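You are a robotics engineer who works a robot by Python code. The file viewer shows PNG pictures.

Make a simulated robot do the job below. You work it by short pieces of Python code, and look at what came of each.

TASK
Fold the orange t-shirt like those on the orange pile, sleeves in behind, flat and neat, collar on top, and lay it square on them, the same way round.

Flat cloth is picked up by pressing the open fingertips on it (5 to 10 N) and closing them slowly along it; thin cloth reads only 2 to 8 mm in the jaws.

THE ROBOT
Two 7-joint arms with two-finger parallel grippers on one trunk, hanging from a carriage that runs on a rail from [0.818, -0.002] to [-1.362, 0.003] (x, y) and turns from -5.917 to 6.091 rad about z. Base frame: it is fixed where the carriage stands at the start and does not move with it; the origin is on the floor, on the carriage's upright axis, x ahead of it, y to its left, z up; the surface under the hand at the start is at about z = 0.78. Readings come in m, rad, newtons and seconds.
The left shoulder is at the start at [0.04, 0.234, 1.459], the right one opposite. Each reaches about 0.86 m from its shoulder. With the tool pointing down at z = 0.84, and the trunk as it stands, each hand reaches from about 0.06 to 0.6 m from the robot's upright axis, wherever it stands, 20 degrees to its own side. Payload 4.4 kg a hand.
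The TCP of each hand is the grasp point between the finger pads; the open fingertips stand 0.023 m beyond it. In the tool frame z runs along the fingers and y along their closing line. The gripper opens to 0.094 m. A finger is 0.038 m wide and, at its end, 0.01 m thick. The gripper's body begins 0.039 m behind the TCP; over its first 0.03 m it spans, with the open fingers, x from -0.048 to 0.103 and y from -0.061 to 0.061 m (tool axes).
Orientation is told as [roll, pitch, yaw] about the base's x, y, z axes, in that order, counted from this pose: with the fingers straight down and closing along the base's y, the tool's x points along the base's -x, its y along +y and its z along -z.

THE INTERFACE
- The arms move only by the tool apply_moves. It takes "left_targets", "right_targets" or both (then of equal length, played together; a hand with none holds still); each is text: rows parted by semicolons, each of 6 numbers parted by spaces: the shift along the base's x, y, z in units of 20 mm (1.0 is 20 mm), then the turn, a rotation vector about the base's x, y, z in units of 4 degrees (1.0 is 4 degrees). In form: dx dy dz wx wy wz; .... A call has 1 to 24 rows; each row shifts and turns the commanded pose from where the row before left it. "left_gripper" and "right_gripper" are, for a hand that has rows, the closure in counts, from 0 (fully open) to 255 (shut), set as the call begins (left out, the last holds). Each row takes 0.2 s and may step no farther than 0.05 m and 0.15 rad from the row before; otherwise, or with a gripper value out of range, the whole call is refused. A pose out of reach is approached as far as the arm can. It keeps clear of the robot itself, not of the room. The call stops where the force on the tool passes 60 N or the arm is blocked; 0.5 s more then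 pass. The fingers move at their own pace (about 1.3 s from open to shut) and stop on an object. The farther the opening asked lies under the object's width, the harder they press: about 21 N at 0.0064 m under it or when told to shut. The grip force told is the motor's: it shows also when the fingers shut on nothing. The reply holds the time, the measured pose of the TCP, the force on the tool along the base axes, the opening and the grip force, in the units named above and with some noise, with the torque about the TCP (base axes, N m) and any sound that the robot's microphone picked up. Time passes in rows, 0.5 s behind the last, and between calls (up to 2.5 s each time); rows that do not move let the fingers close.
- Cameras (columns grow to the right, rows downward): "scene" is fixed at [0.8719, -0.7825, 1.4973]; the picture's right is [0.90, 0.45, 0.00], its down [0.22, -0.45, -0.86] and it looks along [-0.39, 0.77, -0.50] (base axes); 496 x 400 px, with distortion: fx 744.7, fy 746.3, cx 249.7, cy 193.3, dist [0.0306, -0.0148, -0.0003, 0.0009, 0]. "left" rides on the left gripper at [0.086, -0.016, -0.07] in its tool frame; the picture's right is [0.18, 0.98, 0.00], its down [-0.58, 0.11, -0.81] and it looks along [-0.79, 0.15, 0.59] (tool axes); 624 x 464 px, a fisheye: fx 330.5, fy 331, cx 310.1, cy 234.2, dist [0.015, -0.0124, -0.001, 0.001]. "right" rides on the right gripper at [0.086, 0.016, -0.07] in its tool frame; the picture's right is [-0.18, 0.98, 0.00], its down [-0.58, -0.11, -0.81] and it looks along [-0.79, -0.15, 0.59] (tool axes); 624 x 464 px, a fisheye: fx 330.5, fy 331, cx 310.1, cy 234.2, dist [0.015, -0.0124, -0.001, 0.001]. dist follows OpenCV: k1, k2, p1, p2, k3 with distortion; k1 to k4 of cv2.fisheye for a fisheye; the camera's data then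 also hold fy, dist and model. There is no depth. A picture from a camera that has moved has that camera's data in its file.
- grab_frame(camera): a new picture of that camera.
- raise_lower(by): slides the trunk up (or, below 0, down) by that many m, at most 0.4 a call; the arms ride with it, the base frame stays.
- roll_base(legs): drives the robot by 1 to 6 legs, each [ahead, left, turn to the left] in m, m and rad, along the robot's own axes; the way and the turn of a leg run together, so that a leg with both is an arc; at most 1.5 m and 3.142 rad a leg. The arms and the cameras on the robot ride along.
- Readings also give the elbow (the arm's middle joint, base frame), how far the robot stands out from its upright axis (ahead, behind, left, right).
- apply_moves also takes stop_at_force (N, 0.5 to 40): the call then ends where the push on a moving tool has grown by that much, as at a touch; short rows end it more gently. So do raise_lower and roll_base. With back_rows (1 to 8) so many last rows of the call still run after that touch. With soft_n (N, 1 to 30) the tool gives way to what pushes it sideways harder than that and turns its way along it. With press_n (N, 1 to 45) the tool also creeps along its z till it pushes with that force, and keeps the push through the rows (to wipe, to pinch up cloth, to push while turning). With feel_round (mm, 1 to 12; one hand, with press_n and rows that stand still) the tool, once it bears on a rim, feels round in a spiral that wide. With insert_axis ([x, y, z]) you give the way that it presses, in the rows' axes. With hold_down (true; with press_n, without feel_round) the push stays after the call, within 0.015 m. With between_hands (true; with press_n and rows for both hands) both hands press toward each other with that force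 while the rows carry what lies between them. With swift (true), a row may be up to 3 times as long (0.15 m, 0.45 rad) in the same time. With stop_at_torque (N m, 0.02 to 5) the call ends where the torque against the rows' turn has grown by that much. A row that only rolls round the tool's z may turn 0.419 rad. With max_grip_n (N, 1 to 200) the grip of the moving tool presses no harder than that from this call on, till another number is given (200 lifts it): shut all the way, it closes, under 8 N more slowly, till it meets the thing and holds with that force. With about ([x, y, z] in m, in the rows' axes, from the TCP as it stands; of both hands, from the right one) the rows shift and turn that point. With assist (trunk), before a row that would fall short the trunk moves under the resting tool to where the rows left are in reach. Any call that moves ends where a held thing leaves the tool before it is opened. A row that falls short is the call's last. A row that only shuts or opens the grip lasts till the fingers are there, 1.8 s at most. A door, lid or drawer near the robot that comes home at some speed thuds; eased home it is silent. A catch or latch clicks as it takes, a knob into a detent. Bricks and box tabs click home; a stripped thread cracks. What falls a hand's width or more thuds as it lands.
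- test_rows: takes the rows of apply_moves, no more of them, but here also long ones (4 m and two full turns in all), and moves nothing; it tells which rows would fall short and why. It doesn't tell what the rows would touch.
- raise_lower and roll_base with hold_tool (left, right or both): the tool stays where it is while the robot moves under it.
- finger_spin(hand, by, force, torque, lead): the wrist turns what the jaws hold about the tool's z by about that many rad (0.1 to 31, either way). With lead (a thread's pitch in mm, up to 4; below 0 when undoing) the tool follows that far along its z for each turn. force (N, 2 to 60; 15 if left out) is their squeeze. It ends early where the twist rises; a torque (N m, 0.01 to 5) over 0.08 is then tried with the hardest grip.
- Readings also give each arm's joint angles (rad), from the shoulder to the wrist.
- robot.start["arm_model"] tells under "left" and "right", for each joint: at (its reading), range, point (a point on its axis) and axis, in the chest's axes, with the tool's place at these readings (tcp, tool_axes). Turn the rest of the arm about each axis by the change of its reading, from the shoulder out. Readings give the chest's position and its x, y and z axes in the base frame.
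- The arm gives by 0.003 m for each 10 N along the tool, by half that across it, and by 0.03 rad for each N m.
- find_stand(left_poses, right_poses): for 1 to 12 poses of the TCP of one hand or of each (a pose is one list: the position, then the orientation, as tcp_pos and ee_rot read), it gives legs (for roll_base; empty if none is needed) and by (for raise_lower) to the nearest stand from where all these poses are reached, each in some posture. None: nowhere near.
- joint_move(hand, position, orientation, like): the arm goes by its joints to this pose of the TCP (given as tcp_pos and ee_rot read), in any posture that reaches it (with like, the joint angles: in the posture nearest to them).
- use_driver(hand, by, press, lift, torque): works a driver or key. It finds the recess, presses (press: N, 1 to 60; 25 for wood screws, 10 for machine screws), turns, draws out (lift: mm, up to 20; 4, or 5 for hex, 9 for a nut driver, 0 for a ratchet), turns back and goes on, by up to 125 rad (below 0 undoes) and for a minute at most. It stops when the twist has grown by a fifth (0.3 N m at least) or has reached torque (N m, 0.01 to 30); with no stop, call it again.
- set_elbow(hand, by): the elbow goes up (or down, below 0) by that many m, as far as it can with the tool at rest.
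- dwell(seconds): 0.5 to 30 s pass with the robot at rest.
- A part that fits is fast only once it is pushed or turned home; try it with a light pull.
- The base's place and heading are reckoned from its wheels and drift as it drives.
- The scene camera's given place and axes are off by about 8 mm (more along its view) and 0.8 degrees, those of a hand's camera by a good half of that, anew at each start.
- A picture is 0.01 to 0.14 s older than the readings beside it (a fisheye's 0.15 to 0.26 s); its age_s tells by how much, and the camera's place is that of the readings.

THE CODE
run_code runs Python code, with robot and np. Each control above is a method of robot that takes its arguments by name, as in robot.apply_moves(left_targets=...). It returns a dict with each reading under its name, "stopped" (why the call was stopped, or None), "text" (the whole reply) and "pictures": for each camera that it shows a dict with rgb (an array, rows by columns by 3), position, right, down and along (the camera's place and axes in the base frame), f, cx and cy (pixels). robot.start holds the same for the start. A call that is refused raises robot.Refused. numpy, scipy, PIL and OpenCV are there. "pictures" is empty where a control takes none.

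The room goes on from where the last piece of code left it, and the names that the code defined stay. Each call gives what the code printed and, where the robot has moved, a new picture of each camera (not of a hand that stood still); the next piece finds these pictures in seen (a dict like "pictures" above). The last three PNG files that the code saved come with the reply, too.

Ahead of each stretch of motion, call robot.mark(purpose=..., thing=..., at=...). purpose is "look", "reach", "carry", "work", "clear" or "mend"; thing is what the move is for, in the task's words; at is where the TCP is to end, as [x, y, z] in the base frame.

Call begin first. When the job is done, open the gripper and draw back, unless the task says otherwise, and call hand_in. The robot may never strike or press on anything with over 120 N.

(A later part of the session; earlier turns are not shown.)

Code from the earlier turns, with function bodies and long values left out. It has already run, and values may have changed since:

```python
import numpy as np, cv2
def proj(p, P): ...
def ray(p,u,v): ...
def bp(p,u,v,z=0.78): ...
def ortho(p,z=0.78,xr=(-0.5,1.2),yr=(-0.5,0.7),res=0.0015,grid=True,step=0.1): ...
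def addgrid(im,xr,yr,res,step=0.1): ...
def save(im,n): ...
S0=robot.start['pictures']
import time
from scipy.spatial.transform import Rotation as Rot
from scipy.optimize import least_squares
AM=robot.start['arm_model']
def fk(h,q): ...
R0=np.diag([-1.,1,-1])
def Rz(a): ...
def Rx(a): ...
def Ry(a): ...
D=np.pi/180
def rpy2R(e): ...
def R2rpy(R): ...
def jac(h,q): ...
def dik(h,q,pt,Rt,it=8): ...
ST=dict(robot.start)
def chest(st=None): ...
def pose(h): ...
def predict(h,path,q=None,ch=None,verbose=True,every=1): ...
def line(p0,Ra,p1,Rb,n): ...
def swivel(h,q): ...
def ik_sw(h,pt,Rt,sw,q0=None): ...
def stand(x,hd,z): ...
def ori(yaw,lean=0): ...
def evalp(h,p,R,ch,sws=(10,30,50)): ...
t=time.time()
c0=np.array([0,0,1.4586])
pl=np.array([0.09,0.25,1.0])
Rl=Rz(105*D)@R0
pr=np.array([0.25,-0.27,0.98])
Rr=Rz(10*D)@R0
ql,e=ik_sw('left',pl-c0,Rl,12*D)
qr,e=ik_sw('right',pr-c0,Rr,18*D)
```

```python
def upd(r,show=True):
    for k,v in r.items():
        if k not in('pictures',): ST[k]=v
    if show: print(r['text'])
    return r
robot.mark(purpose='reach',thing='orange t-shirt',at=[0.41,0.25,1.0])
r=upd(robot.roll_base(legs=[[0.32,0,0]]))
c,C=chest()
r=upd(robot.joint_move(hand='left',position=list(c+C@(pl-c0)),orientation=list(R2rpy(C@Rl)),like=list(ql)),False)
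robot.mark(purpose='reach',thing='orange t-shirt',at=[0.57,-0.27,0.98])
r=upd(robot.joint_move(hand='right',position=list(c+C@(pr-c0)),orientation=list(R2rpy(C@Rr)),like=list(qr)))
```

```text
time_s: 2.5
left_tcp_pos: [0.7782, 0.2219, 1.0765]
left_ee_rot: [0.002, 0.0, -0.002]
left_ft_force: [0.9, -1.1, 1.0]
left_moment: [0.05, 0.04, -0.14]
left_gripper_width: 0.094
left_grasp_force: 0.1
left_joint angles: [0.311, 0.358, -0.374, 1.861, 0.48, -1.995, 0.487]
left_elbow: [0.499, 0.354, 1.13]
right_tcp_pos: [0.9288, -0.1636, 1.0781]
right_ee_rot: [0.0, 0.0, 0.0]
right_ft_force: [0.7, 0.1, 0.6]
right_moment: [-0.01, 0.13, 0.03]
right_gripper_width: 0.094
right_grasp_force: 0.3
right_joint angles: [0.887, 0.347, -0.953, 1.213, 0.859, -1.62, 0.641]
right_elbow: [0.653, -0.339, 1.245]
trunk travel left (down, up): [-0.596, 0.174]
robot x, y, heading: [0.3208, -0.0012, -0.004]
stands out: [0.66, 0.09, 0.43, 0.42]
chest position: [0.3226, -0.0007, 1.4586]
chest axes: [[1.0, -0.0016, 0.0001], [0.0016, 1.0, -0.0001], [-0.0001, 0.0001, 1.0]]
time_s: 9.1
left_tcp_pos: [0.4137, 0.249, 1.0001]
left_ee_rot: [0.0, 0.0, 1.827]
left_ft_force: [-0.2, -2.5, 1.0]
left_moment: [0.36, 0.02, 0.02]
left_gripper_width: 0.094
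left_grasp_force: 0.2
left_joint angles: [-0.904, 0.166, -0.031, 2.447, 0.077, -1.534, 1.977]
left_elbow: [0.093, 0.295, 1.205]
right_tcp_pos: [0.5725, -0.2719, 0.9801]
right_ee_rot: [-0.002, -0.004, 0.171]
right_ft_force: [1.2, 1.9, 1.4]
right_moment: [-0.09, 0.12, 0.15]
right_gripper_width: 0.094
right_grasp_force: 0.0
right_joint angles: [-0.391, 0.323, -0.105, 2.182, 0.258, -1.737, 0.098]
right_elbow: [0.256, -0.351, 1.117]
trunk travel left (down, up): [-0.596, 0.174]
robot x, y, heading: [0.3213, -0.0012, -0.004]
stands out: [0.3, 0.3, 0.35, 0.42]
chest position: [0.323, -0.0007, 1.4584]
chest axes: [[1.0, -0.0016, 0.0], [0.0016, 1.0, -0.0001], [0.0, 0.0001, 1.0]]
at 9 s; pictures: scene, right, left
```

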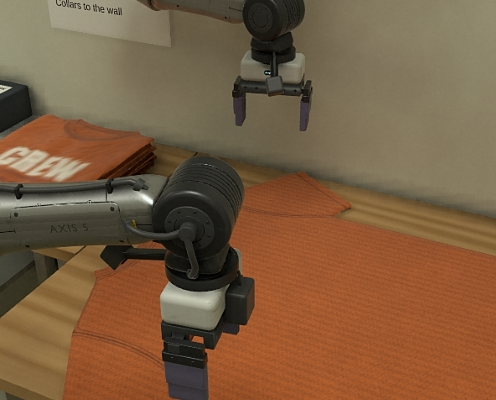

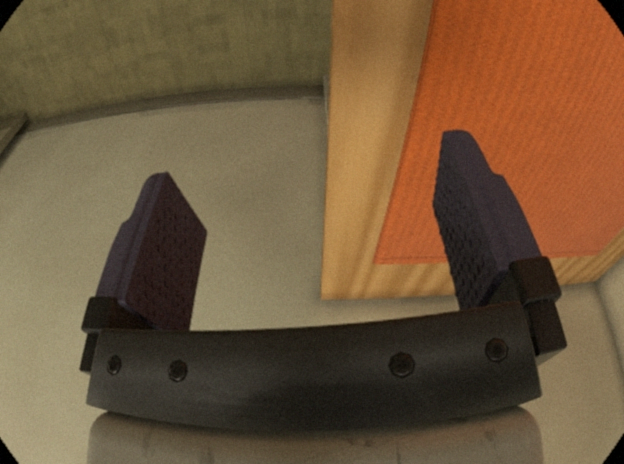

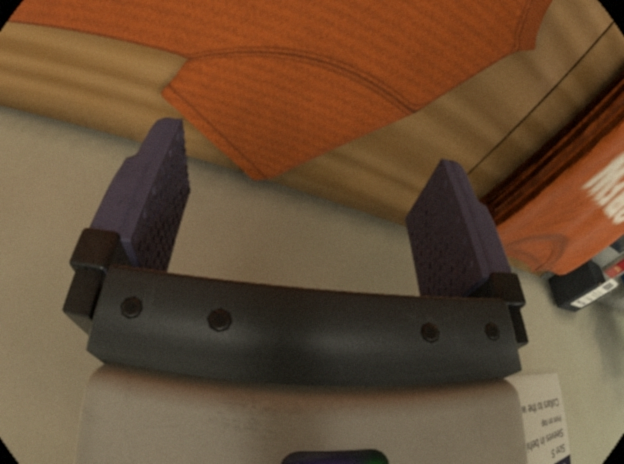

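```python
S1=dict(seen)
robot.mark(purpose='reach',thing='orange t-shirt',at=[0.12,0.17,1.0])
r=upd(robot.roll_base(legs=[[0,0,70*D]]))
im=S1['left']['rgb'][360:464,500:600][::-1,::-1]; save(cv2.resize(im,None,fx=6,fy=6,interpolation=cv2.INTER_CUBIC),'z.png')
save(ortho(S1['left'],xr=(-0.3,0.9),yr=(0,0.6),res=0.001),'o1.png')
```

```text
time_s: 12.4
left_tcp_pos: [0.1208, 0.1717, 1.0002]
left_ee_rot: [-0.002, 0.0, 3.04]
left_ft_force: [2.0, -1.1, 1.0]
left_moment: [0.11, 0.33, 0.01]
left_gripper_width: 0.094
left_grasp_force: 0.0
left_joint angles: [-0.904, 0.166, -0.031, 2.447, 0.077, -1.532, 1.977]
left_elbow: [-0.035, -0.113, 1.205]
right_tcp_pos: [0.6642, 0.1386, 0.9799]
right_ee_rot: [0.0, -0.002, 1.386]
right_ft_force: [-1.1, 1.9, 1.3]
right_moment: [-0.16, -0.04, 0.15]
right_gripper_width: 0.094
right_grasp_force: 0.0
right_joint angles: [-0.387, 0.323, -0.106, 2.18, 0.258, -1.738, 0.098]
right_elbow: [0.6281, -0.186, 1.117]
trunk travel left (down, up): [-0.595, 0.175]
robot x, y, heading: [0.3241, -0.0004, 1.214]
stands out: [0.3, 0.3, 0.35, 0.42]
chest position: [0.3229, -0.0006, 1.4584]
chest axes: [[0.352, 0.936, 0.0], [-0.936, 0.352, 0.0], [0.0, 0.0, 1.0]]
at 12 s; pictures: scene, right, left, z.png, o1.png
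```

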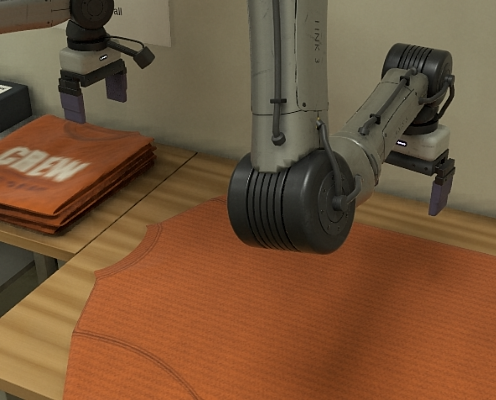

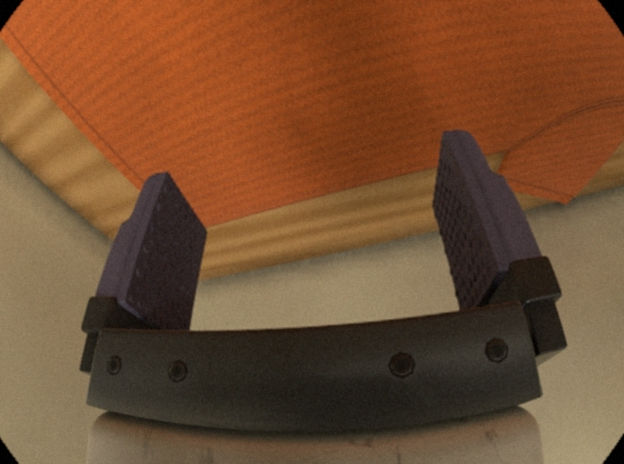

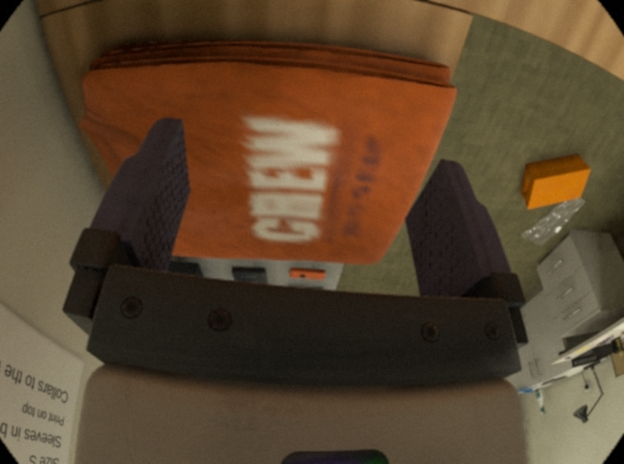

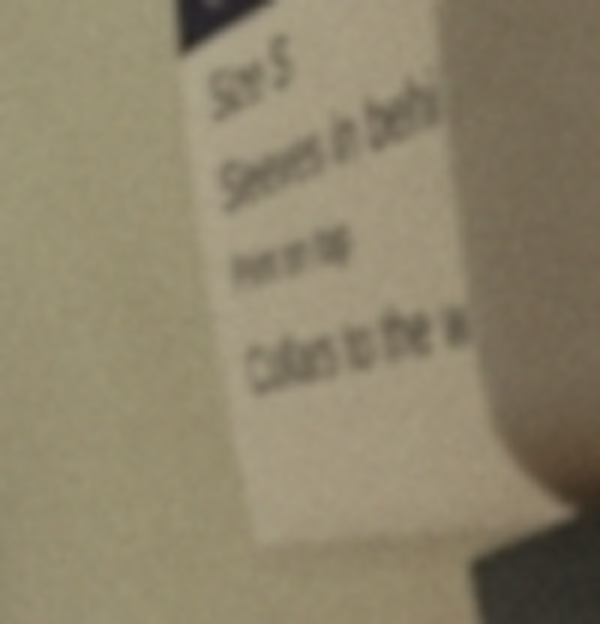

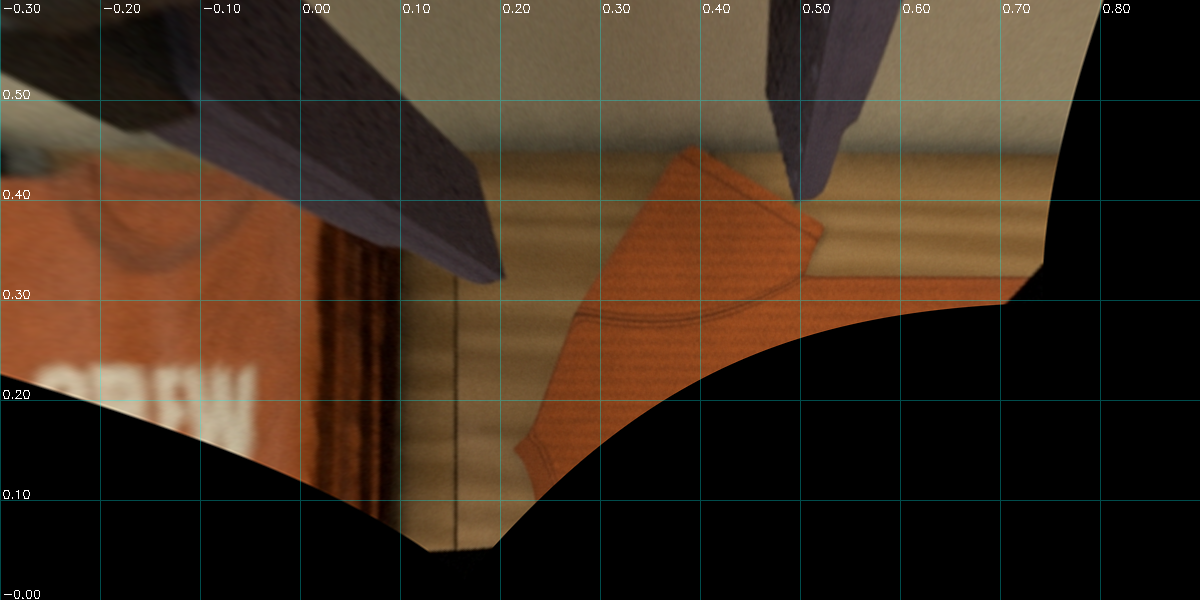

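```python
S2=dict(seen)
kw=dict(xr=(-0.3,0.2),yr=(-0.05,0.5),res=0.001,step=0.05)
for z in (0.83,):
    save(np.hstack([ortho(S2['left'],z,**kw),ortho(S1['left'],z,**kw),ortho(S1['scene'],z,**kw)]),'o1.png')
save(cv2.resize(S2['left']['rgb'][0:300,50:500],None,fx=3,fy=3,interpolation=cv2.INTER_CUBIC),'z.png')
save(cv2.resize(S1['scene']['rgb'][80:260,0:200],None,fx=6,fy=6,interpolation=cv2.INTER_CUBIC),'z2.png')
```

```text
at 12 s; pictures: o1.png, z.png, z2.png
```

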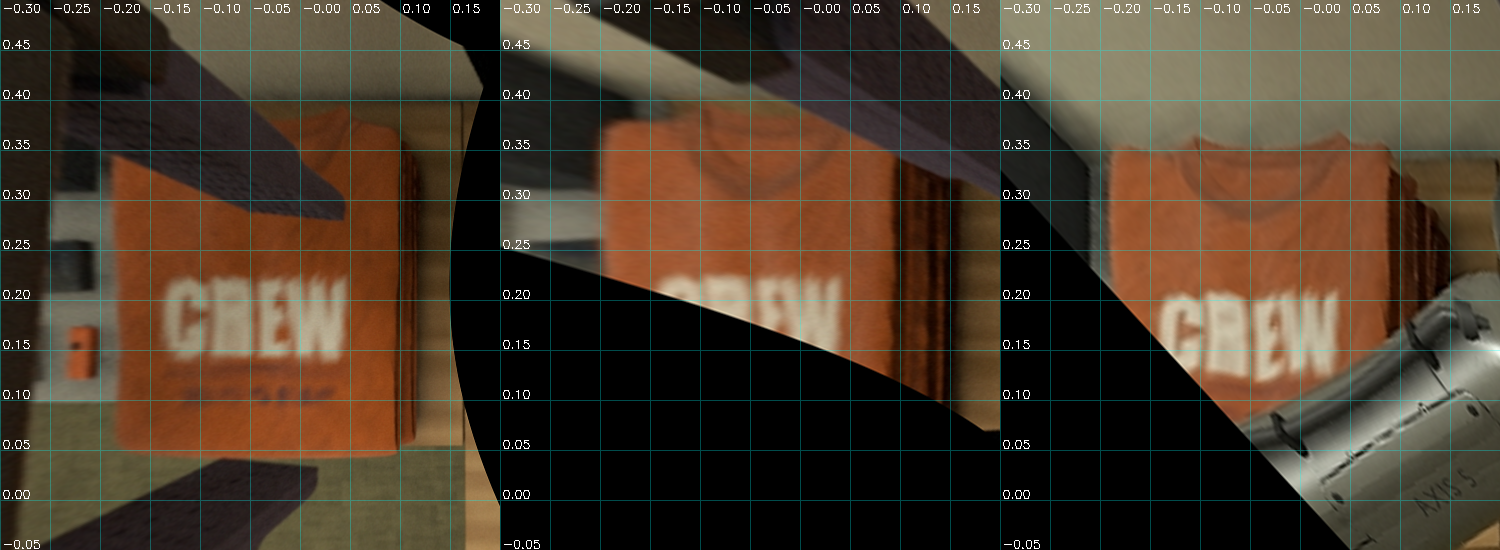

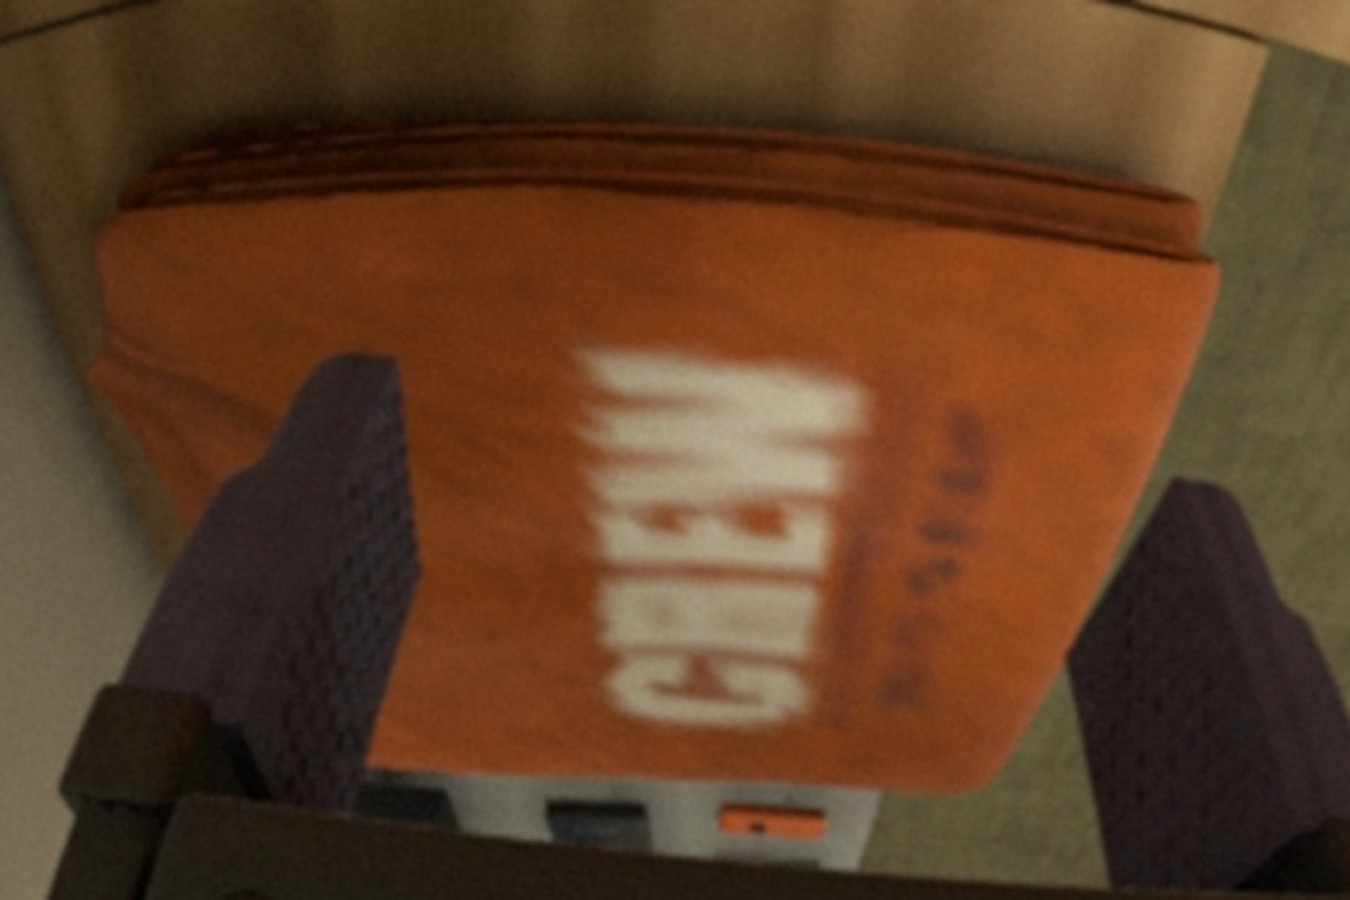

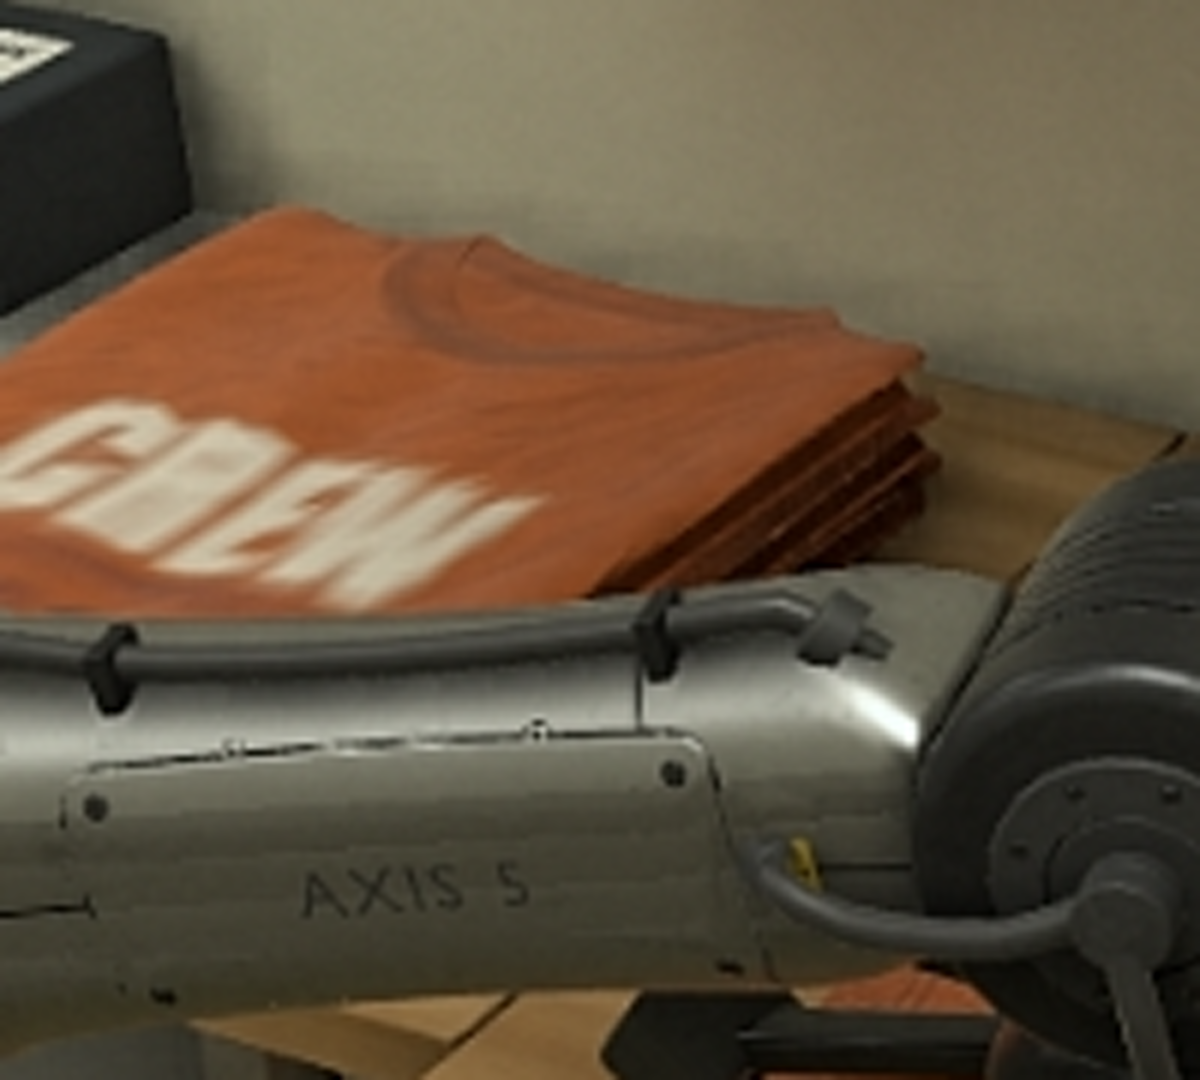

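```python
def rail(dx,turn=0):
    hd=np.arctan2(ST['chest axes'][0][1],ST['chest axes'][0][0])
    legs=[]
    if abs(dx)>1e-4: legs.append([dx*np.cos(hd),-dx*np.sin(hd),0])
    if abs(turn)>1e-4: legs.append([0,0,turn])
    return legs
def rows(h,path):
    p,R=pose(h); out=[]
    for p2,R2 in path:
        d=(np.array(p2)-p)/0.02; w=Rot.from_matrix(R2@R.T).as_rotvec()/(4*D)
        out.append(' '.join('%.4f'%v for v in np.r_[d,w])); p,R=np.array(p2),R2
    return '; '.join(out)
def cnt(w): return int(round(255*(1-w/0.094)))
def brief(r):
    print('t',r.get('time_s'),'stopped',r['stopped'])
    for h in('left','right'):
        print(h,r[h+'_tcp_pos'],'rot',np.round(np.array(r[h+'_ee_rot'])/D,1),'F',r[h+'_ft_force'],'w',r[h+'_gripper_width'],'gf',r[h+'_grasp_force'],'elb',r[h+'_elbow'],'q',r[h+'_joint angles'])
    std=('time_s','left_','right_','trunk','robot x','stands','chest')
    for l in r['text'].split('\n'):
        if not l.startswith(std): print('  >',l)
def go(L=None,Rr=None,lw=None,rw=None,test=False,**kw):
    a={}
    if L is not None: a['left_targets']=rows('left',L)
    if Rr is not None: a['right_targets']=rows('right',Rr)
    if test: print(robot.test_rows(**a)['text']); return
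    if lw is not None: a['left_gripper']=cnt(lw)
    if rw is not None: a['right_gripper']=cnt(rw)
    r=upd(robot.apply_moves(**a,**kw),False); brief(r); return r
def ease(n,k=0.2):
    t=(np.arange(n)+0.5)/n; v=np.minimum(1,np.minimum(t,1-t)/k+0.15); return np.cumsum(v)/v.sum()
def bez(P,s):
    P=[np.array(p,float) for p in P]
    while len(P)>1: P=[a+(b-a)*s for a,b in zip(P[:-1],P[1:])]
    return P[0]
def yawof(h): return R2rpy(pose(h)[1])[2]/D
def steps(h,path):
    p,R=pose(h); a=[];b=[]
    for p2,R2 in path:
        a.append(np.linalg.norm(p2-p)); b.append(np.linalg.norm(Rot.from_matrix(R2@R.T).as_rotvec())); p,R=p2,R2
    return round(max(a),3),round(max(b),3)
robot.mark(purpose='reach',thing='orange t-shirt',at=[0.23,0.17,1.0])
r=upd(robot.roll_base(legs=rail(0.11)),False); brief(r); print(r['robot x, y, heading'],r['chest position'])
S3=dict(r['pictures'])
n=20; ss=ease(n)
pL,_=pose('left'); pR,_=pose('right'); yl,yr=yawof('left'),yawof('right')
PL=[(bez([pL,[0.40,0.25,0.98],[0.43,0.36,0.87]],s),ori(yl+(-25-yl)*s)) for s in ss]
PR=[(bez([pR,[0.87,0.22,0.96],[0.90,0.29,0.87]],s),ori(yr+(180-yr)*s)) for s in ss]
print(steps('left',PL),steps('right',PR))
predict('left',PL,every=4); predict('right',PR,every=4); go(PL,PR,test=True)
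```

```text
t 13.9 stopped None
left [0.2294, 0.1709, 1.0001] rot [  0.    0.  174.2] F [1.9, 1.4, 1.0] w 0.094 gf 0.2 elb [0.073, -0.113, 1.205] q [-0.904, 0.166, -0.031, 2.447, 0.077, -1.534, 1.977]
right [0.7726, 0.1372, 0.9799] rot [ 0.  -0.1 79.3] F [-1.6, -0.5, 0.9] w 0.094 gf 0.0 elb [0.735, -0.187, 1.117] q [-0.389, 0.323, -0.106, 2.18, 0.258, -1.737, 0.098]
[0.4325, -0.0003, 1.214] [0.4312, -0.0015, 1.4584]
(np.float64(0.021), np.float64(0.203)) (np.float64(0.014), np.float64(0.102))
l 0 [0.235 0.173 0.999] elb [ 0.071 -0.106  1.201] wr [0.235 0.174 1.161] q [-0.88  0.18 -0.06  2.44  0.07 -1.55  1.95] err 0.000
l 4 [0.294 0.205 0.988] elb [ 0.049 -0.01   1.153] wr [0.294 0.205 1.15 ] q [-0.62  0.36 -0.35  2.36  0.07 -1.66  1.6 ] err 0.000
l 8 [0.353 0.247 0.965] elb [0.057 0.108 1.123] wr [0.353 0.247 1.127] q [-0.28  0.48 -0.65  2.19  0.19 -1.68  1.08] err 0.000
l 12 [0.396 0.292 0.932] elb [0.081 0.207 1.123] wr [0.396 0.292 1.094] q [ 0.04  0.53 -0.92  1.98  0.34 -1.57  0.46] err 0.000
l 16 [0.423 0.34  0.889] elb [0.114 0.281 1.138] wr [0.423 0.34  1.051] q [ 0.3   0.52 -1.16  1.73  0.49 -1.39 -0.26] err 0.000
l 19 [0.43 0.36 0.87] elb [0.129 0.303 1.146] wr [0.43  0.36  1.032] q [ 0.39  0.51 -1.24  1.61  0.55 -1.3  -0.57] err 0.000
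r 0 [0.776 0.14  0.979] elb [ 0.741 -0.184  1.117] wr [0.776 0.14  1.141] q [-0.38  0.33 -0.11  2.17  0.27 -1.74  0.08] err 0.000
r 4 [0.81  0.171 0.969] elb [ 0.796 -0.155  1.123] wr [0.81  0.171 1.131] q [-0.25  0.46 -0.18  2.05  0.39 -1.68 -0.19] err 0.000
r 8 [0.845 0.208 0.949] elb [ 0.844 -0.118  1.136] wr [0.845 0.208 1.111] q [-0.1   0.56 -0.29  1.87  0.5  -1.58 -0.55] err 0.000
r 12 [0.873 0.243 0.921] elb [ 0.872 -0.078  1.146] wr [0.873 0.243 1.083] q [ 0.05  0.61 -0.43  1.67  0.58 -1.46 -0.95] err 0.000
r 16 [0.894 0.277 0.886] elb [ 0.882 -0.033  1.152] wr [0.894 0.277 1.048] q [ 0.2   0.6  -0.57  1.43  0.64 -1.32 -1.39] err 0.000
r 19 [0.9  0.29 0.87] elb [ 0.881 -0.013  1.153] wr [0.9   0.29  1.032] q [ 0.26  0.58 -0.62  1.32  0.66 -1.27 -1.57] err 0.000
every row is in reach
at 14 s; pictures: scene, right, left
```

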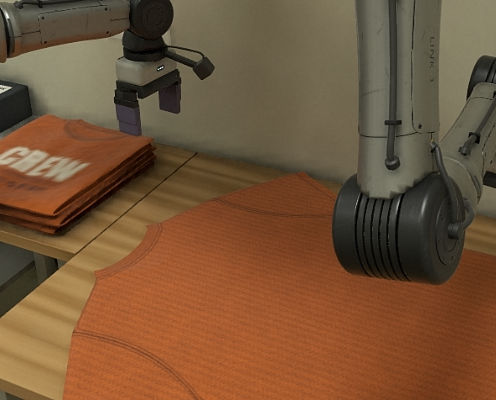

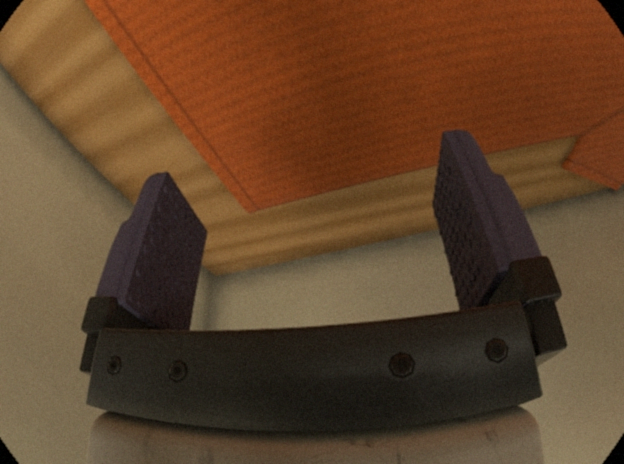

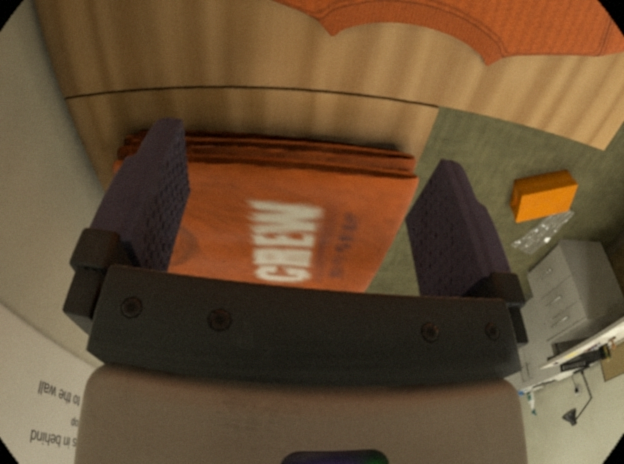

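```python
print('hem corner',bp(S3['right'],250,212),'armpit',bp(S3['right'],579,135))
n=28; ss=ease(n,0.1)
PL=[(bez([pL,[0.40,0.25,0.98],[0.43,0.36,0.86]],s),ori(yl+(-25-yl)*s)) for s in ss]
PR=[(bez([pR,[0.87,0.22,0.96],[0.90,0.29,0.86]],s),ori(yr+(180-yr)*s)) for s in ss]
print(steps('left',PL))
robot.mark(purpose='reach',thing='orange t-shirt: far sleeve and far hem corner',at=[0.43,0.36,0.86])
pr_=predict('left',PL[:16],every=15); predict('right',PR[:16],every=15)
r=go(PL[:16],PR[:16],lw=0.06,rw=0.055)
if r['left_elbow'][1]<pr_[-1][2][3][1]+0.02 and r['right_elbow'][0]<0.91:
    predict('left',PL[16:],every=15); predict('right',PR[16:],every=15)
    r=go(PL[16:],PR[16:])
```

```text
Traceback (most recent call last):
  File "code11", line 2, in <module>
    print('hem corner',bp(S3['right'],250,212),'armpit',bp(S3['right'],579,135))
                          ~~^^^^^^^^^
KeyError: 'right'
at 14 s; pictures: none, as the robot has not moved
```

```python
S3={k:robot.grab_frame(camera=k)['pictures'][k] for k in ('scene','left','right')}
print('hem corner',bp(S3['right'],250,212),'armpit',bp(S3['right'],579,135))
n=28; ss=ease(n,0.1)
PL=[(bez([pL,[0.40,0.25,0.98],[0.43,0.36,0.86]],s),ori(yl+(-25-yl)*s)) for s in ss]
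PR=[(bez([pR,[0.87,0.22,0.96],[0.90,0.29,0.86]],s),ori(yr+(180-yr)*s)) for s in ss]
print(steps('left',PL))
robot.mark(purpose='reach',thing='orange t-shirt: far sleeve and far hem corner',at=[0.43,0.36,0.86])
pr_=predict('left',PL[:16],every=15); predict('right',PR[:16],every=15)
r=go(PL[:16],PR[:16],lw=0.06,rw=0.055)
if r['left_elbow'][1]<pr_[-1][2][3][1]+0.02 and r['right_elbow'][0]<0.91:
    predict('left',PL[16:],every=15); predict('right',PR[16:],every=15)
    r=go(PL[16:],PR[16:])
```

```text
hem corner [0.93017972 0.32637275 0.78      ] armpit [0.50154931 0.32807689 0.78      ]
(np.float64(0.014), np.float64(0.134))
l 0 [0.234 0.173 1.   ] elb [ 0.071 -0.108  1.202] wr [0.234 0.173 1.162] q [-0.89  0.18 -0.05  2.44  0.07 -1.54  1.96] err 0.000
l 15 [0.379 0.272 0.944] elb [0.07  0.167 1.12 ] wr [0.379 0.272 1.106] q [-0.09  0.51 -0.81  2.07  0.27 -1.62  0.73] err 0.000
r 0 [0.775 0.139 0.979] elb [ 0.74  -0.185  1.117] wr [0.775 0.139 1.141] q [-0.38  0.33 -0.11  2.17  0.27 -1.74  0.08] err 0.000
r 15 [0.863 0.228 0.93 ] elb [ 0.861 -0.095  1.142] wr [0.862 0.229 1.092] q [-0.02  0.6  -0.37  1.75  0.54 -1.5  -0.78] err 0.000
t 17.5 stopped None
left [0.3793, 0.2724, 0.9439] rot [ 0.3  0.1 59.1] F [1.4, 1.2, 1.5] w 0.06 gf 0.1 elb [0.072, 0.163, 1.118] q [-0.103, 0.499, -0.794, 2.068, 0.262, -1.63, 0.716]
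right [0.8625, 0.2288, 0.9304] rot [  0.    0.1 137.4] F [-0.7, 0.8, 2.2] w 0.055 gf 0.0 elb [0.863, -0.094, 1.143] q [-0.01, 0.602, -0.38, 1.747, 0.55, -1.501, -0.773]
  > left joints allow a turn about the tool's z of: [5.061, -2.269]
  > right joints allow a turn about the tool's z of: [3.142, -2.618]
l 0 [0.386 0.28  0.938] elb [0.076 0.178 1.119] wr [0.386 0.28  1.1  ] q [-0.05  0.51 -0.83  2.03  0.29 -1.6   0.61] err 0.000
l 11 [0.43 0.36 0.86] elb [0.132 0.298 1.142] wr [0.43  0.36  1.022] q [ 0.37  0.49 -1.23  1.58  0.54 -1.28 -0.59] err 0.000
r 0 [0.867 0.234 0.925] elb [ 0.867 -0.088  1.144] wr [0.867 0.234 1.087] q [ 0.01  0.61 -0.4   1.71  0.56 -1.48 -0.84] err 0.000
r 11 [0.9  0.29 0.86] elb [ 0.878 -0.01   1.151] wr [0.9   0.29  1.022] q [ 0.27  0.57 -0.64  1.28  0.65 -1.24 -1.58] err 0.000
t 20.3 stopped None
left [0.4308, 0.3598, 0.8601] rot [ -0.4  -0.1 -24.7] F [3.4, -1.9, -0.2] w 0.06 gf 0.1 elb [0.133, 0.296, 1.14] q [0.365, 0.487, -1.216, 1.576, 0.538, -1.286, -0.595]
right [0.9, 0.2899, 0.8596] rot [   0.2   -0.2 -179.9] F [-0.6, 0.0, 1.3] w 0.055 gf 0.0 elb [0.879, -0.009, 1.152] q [0.271, 0.572, -0.644, 1.278, 0.663, -1.239, -1.581]
  > left joints allow a turn about the tool's z of: [3.142, -3.84]
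  > right joints allow a turn about the tool's z of: [4.712, -1.571]
at 20 s; pictures: scene, right, left
```

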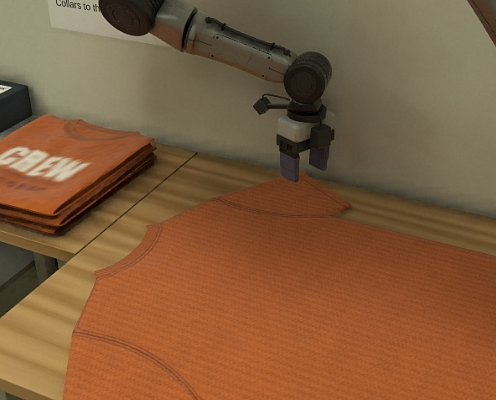

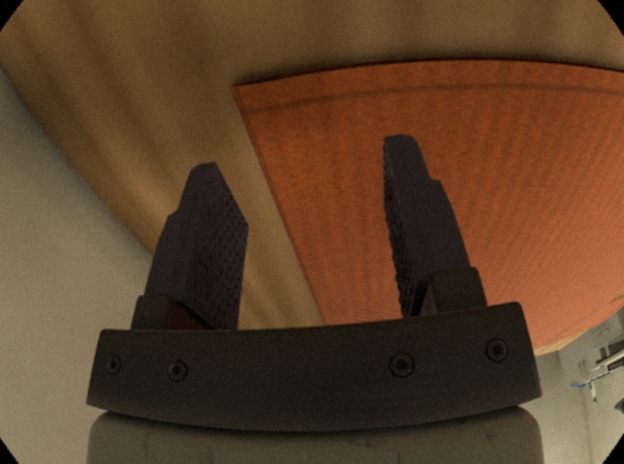

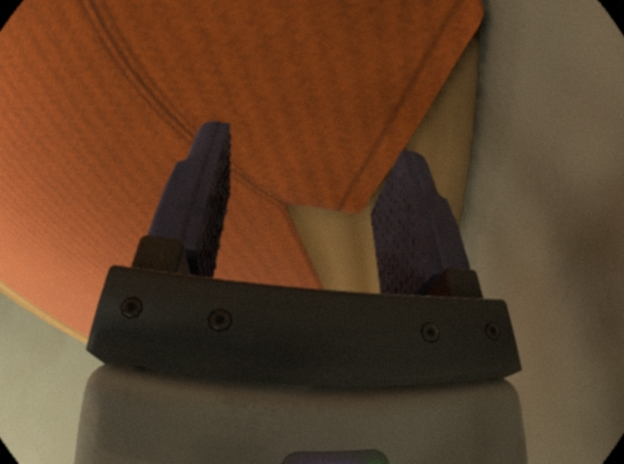

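```python
S4=dict(seen)
a=ortho(S4['left'],0.782,xr=(0.33,0.60),yr=(0.25,0.5),res=0.0004,step=0.02)
b=ortho(S4['right'],0.782,xr=(0.78,1.02),yr=(0.2,0.45),res=0.0004,step=0.02)
save(np.hstack([a,b]),'o1.png')
def tri(obs):
    A=np.zeros((3,3)); b=np.zeros(3)
    for p,u,v in obs:
        d=ray(p,u,v); M=np.eye(3)-np.outer(d,d); A+=M; b+=M@p['position']
    X=np.linalg.solve(A,b); return X.round(4),[np.round(proj(p,X)-[u,v],1) for p,u,v in obs]
print(tri([(S3['right'],250,212),(S4['right'],233,86)]))
print(tri([(S1['left'],187,58),(S4['left'],288,205),(S0['left'],388,60)]))
print(tri([(S1['left'],162,92),(S4['left'],353,213),(S0['left'],420,82)]))
```

```text
(array([0.9232, 0.3197, 0.7896]), [array([1.4, 1.4]), array([ 3.5, -3.9])])
(array([0.5049, 0.3249, 0.782 ]), [array([-0.8,  0.5]), array([-0.5, -0.5]), array([-0.2, -0.3])])
(array([0.5203, 0.3687, 0.7861]), [array([-0. ,  1.4]), array([2.2, 0.7]), array([-2.1, -1. ])])
at 20 s; pictures: o1.png
```

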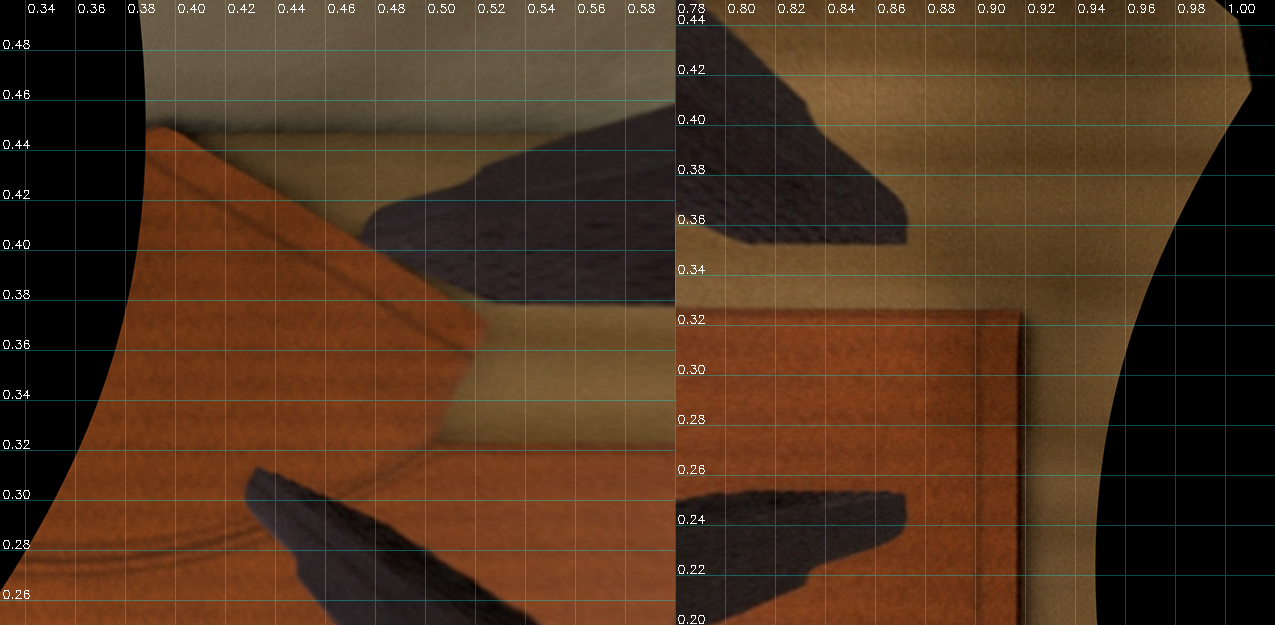

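```python
def to(h,p,R,n,via=None):
    p0,Ra=pose(h); w=Rot.from_matrix(R@Ra.T).as_rotvec()
    P=[p0]+([] if via is None else list(via))+[p]
    return [(bez(P,s),Rot.from_rotvec(w*s).as_matrix()@Ra) for s in ease(n)]
def still(h,n): return [pose(h)]*n
robot.mark(purpose='reach',thing='orange t-shirt: far sleeve and far hem corner',at=[0.445,0.376,0.805])
r=go(to('left',[0.445,0.376,0.82],ori(-31),4),to('right',[0.898,0.291,0.82],ori(180),4))
r=go(still('left',7),still('right',7),press_n=7)
```

```text
t 21.5 stopped None
left [0.4443, 0.376, 0.8195] rot [  0.    0.1 -31.1] F [2.7, -1.4, 0.1] w 0.06 gf 0.0 elb [0.166, 0.299, 1.134] q [0.4, 0.405, -1.255, 1.361, 0.552, -1.168, -0.754]
right [0.8979, 0.2911, 0.8203] rot [  0.    0.2 179.9] F [-1.3, 1.4, 1.1] w 0.055 gf 0.0 elb [0.862, 0.008, 1.143] q [0.293, 0.508, -0.667, 1.112, 0.641, -1.133, -1.627]
  > left joints allow a turn about the tool's z of: [2.967, -4.014]
  > right joints allow a turn about the tool's z of: [5.411, -1.571]
t 23.3 stopped None
left [0.4449, 0.3769, 0.8059] rot [  0.1   0.1 -31.1] F [2.9, -1.5, 6.6] w 0.06 gf 0.0 elb [0.173, 0.296, 1.131] q [0.396, 0.382, -1.257, 1.302, 0.548, -1.127, -0.77]
right [0.8978, 0.291, 0.8121] rot [  0.    0.2 180. ] F [-1.1, 0.3, 0.8] w 0.055 gf 0.1 elb [0.858, 0.013, 1.142] q [0.3, 0.492, -0.67, 1.072, 0.641, -1.108, -1.641]
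  > left joints allow a turn about the tool's z of: [2.967, -3.84]
  > right joints allow a turn about the tool's z of: [5.585, -1.571]
at 23 s; pictures: scene, right, left
```

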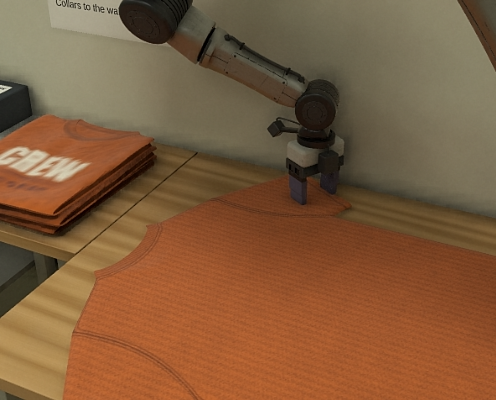

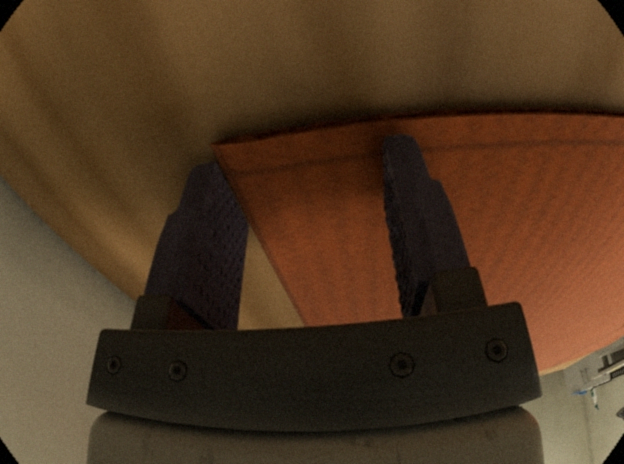

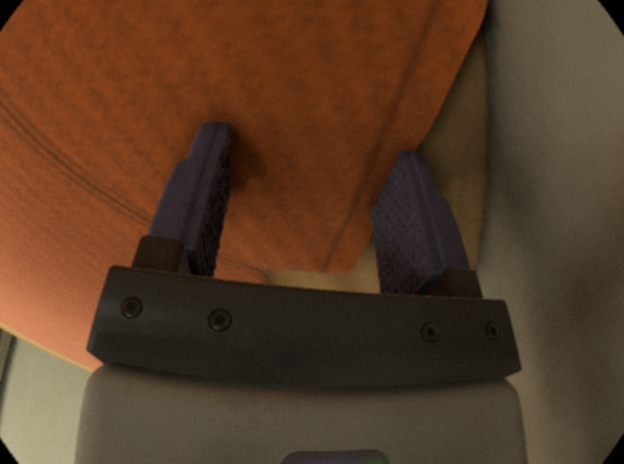

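```python
def slide(h,d,n,tail):
    p,R=pose(h); d=np.array(d,float)
    return [(p+d*(i+1)/n,R) for i in range(n)]+[(p+d,R)]*tail
robot.mark(purpose='reach',thing='orange t-shirt: far sleeve',at=[0.432,0.355,0.805])
r=go(L=slide('left',-0.025*np.array([0.515,0.857,0]),4,3),lw=0,press_n=7)
robot.mark(purpose='reach',thing='orange t-shirt: far hem corner',at=[0.898,0.291,0.805])
r=go(Rr=still('right',5),press_n=7)
```

```text
t 25.7 stopped None
left [0.4329, 0.3559, 0.806] rot [  0.4   0.1 -31.2] F [1.1, 0.3, 7.0] w 0.0068 gf 7.4 elb [0.156, 0.287, 1.129] q [0.358, 0.417, -1.265, 1.374, 0.51, -1.134, -0.728]
right [0.8983, 0.2915, 0.8125] rot [ -0.1   0.2 179.9] F [-2.2, 0.0, 0.9] w 0.055 gf 0.1 elb [0.858, 0.012, 1.142] q [0.3, 0.494, -0.67, 1.073, 0.641, -1.108, -1.641]
  > left joints allow a turn about the tool's z of: [3.142, -3.84]
t 27.4 stopped None
left [0.4329, 0.356, 0.8059] rot [  0.3   0.1 -31.2] F [1.7, -1.0, 7.7] w 0.0062 gf 9.5 elb [0.156, 0.287, 1.13] q [0.358, 0.417, -1.265, 1.372, 0.511, -1.133, -0.73]
right [0.8987, 0.2915, 0.8061] rot [  0.    0.2 179.9] F [-2.4, -0.4, 3.5] w 0.0552 gf 0.1 elb [0.855, 0.017, 1.141] q [0.307, 0.48, -0.672, 1.037, 0.641, -1.091, -1.653]
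  > right joints allow a turn about the tool's z of: [5.585, -1.571]
at 27 s; pictures: scene, right, left
```

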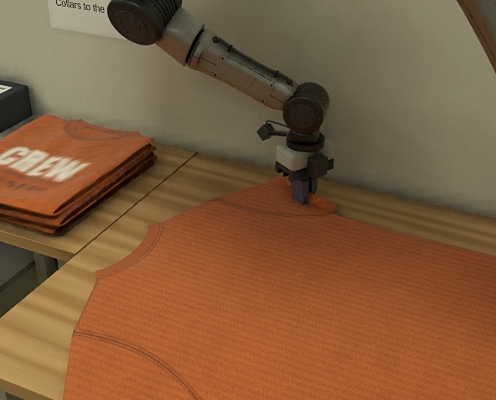

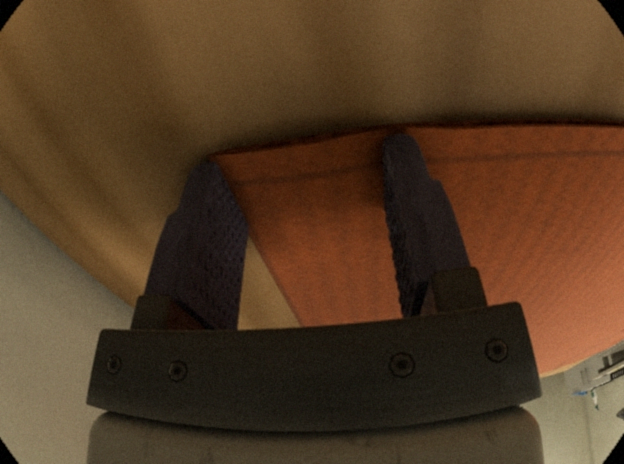

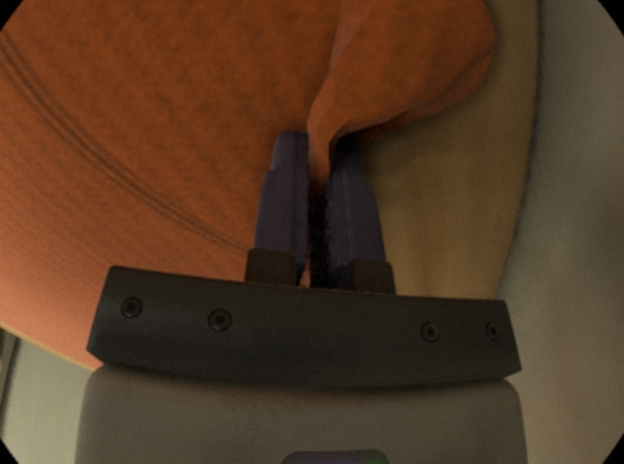

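```python
robot.mark(purpose='reach',thing='orange t-shirt: far hem corner',at=[0.898,0.27,0.805])
r=go(Rr=slide('right',[0,-0.022,0],4,3),rw=0,press_n=8)
```

```text
t 28.9 stopped None
left [0.433, 0.3562, 0.806] rot [  0.3   0.1 -31.2] F [0.6, -1.3, 7.4] w 0.006 gf 9.2 elb [0.156, 0.287, 1.13] q [0.358, 0.419, -1.265, 1.374, 0.511, -1.134, -0.73]
right [0.8989, 0.2706, 0.8058] rot [ -0.3   0.4 179.8] F [-0.6, 0.2, 8.8] w 0.0044 gf 11.4 elb [0.861, -0.006, 1.14] q [0.253, 0.52, -0.665, 1.112, 0.637, -1.086, -1.627]
  > right joints allow a turn about the tool's z of: [5.411, -1.571]
at 29 s; pictures: scene, right
```

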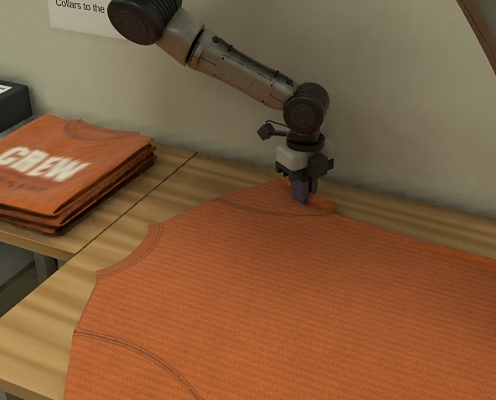

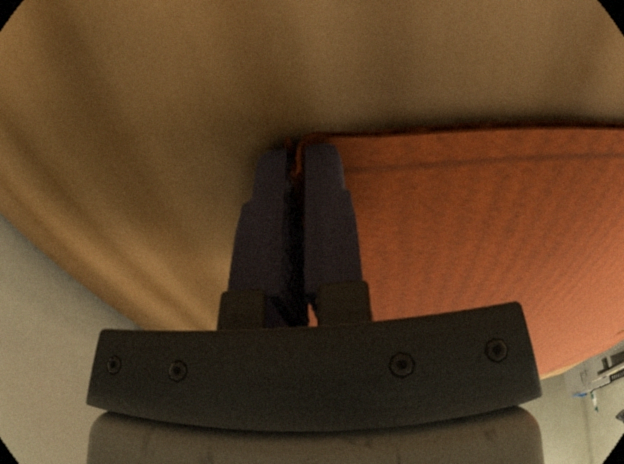

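```python
save(cv2.resize(seen['right']['rgb'][100:260,220:400],None,fx=5,fy=5,interpolation=cv2.INTER_CUBIC),'z.png')
def ori2(yaw,lean,ax=None):
    ax=yaw if ax is None else ax
    return Rz(ax*D)@Rx(lean*D)@Rz((yaw-ax)*D)@R0
def tip(h): p,R=pose(h); return p+0.023*R[:,2]
def fromtip(t,R): return (np.array(t)-0.023*R[:,2],R)
def arc(t0,t1,H,s):
    a=np.pi*s; f=(1-np.cos(a))/2
    p=np.array(t0)+(np.array(t1)-np.array(t0))*f; p[2]+=H*np.sin(a); return p
n=18; ss=ease(n)
tl,tr=tip('left'),tip('right')
PL=[fromtip(arc(tl,[0.431,0.088,0.812],0.10,s),ori2(-31+58*s,38*s)) for s in ss]
PR=[fromtip(arc(tr,[0.899,0.170,0.802],0.036,s),ori2(180,42*s,0)) for s in ss]
print(steps('left',PL),steps('right',PR))
predict('left',PL,every=6); predict('right',PR,every=6); go(PL,PR,test=True)
```

```text
(np.float64(0.029), np.float64(0.079)) (np.float64(0.011), np.float64(0.048))
l 0 [0.433 0.356 0.812] elb [0.153 0.287 1.13 ] wr [0.432 0.354 0.974] q [ 0.35  0.43 -1.26  1.4   0.5  -1.15 -0.7 ] err 0.000
l 6 [0.431 0.27  0.906] elb [0.103 0.227 1.12 ] wr [0.425 0.231 1.063] q [ 0.14  0.5  -1.22  1.91  0.05 -1.45 -0.13] err 0.000
l 12 [0.434 0.114 0.897] elb [0.134 0.094 1.095] wr [0.451 0.037 1.039] q [-0.17  0.29 -1.36  1.81 -0.57 -1.69  0.39] err 0.000
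l 17 [0.437 0.075 0.83 ] elb [0.191 0.048 1.091] wr [ 0.483 -0.014  0.958] q [-0.23  0.1  -1.33  1.4  -0.72 -1.67  0.72] err 0.000
r 0 [0.899 0.27  0.808] elb [ 0.863 -0.008  1.141] wr [0.899 0.268 0.97 ] q [ 0.25  0.53 -0.66  1.12  0.65 -1.08 -1.63] err 0.000
r 6 [0.899 0.234 0.844] elb [ 0.885 -0.095  1.158] wr [0.899 0.191 1.   ] q [ 0.02  0.68 -0.56  1.45  0.63 -0.87 -1.55] err 0.000
r 12 [0.899 0.172 0.844] elb [ 0.883 -0.173  1.18 ] wr [0.899 0.086 0.981] q [-0.25  0.76 -0.47  1.54  0.61 -0.44 -1.55] err 0.000
r 17 [0.899 0.155 0.819] elb [ 0.879 -0.176  1.178] wr [0.899 0.046 0.94 ] q [-0.26  0.76 -0.55  1.4   0.67 -0.1  -1.61] err 0.000
every row is in reach
at 29 s; pictures: scene, z.png
```

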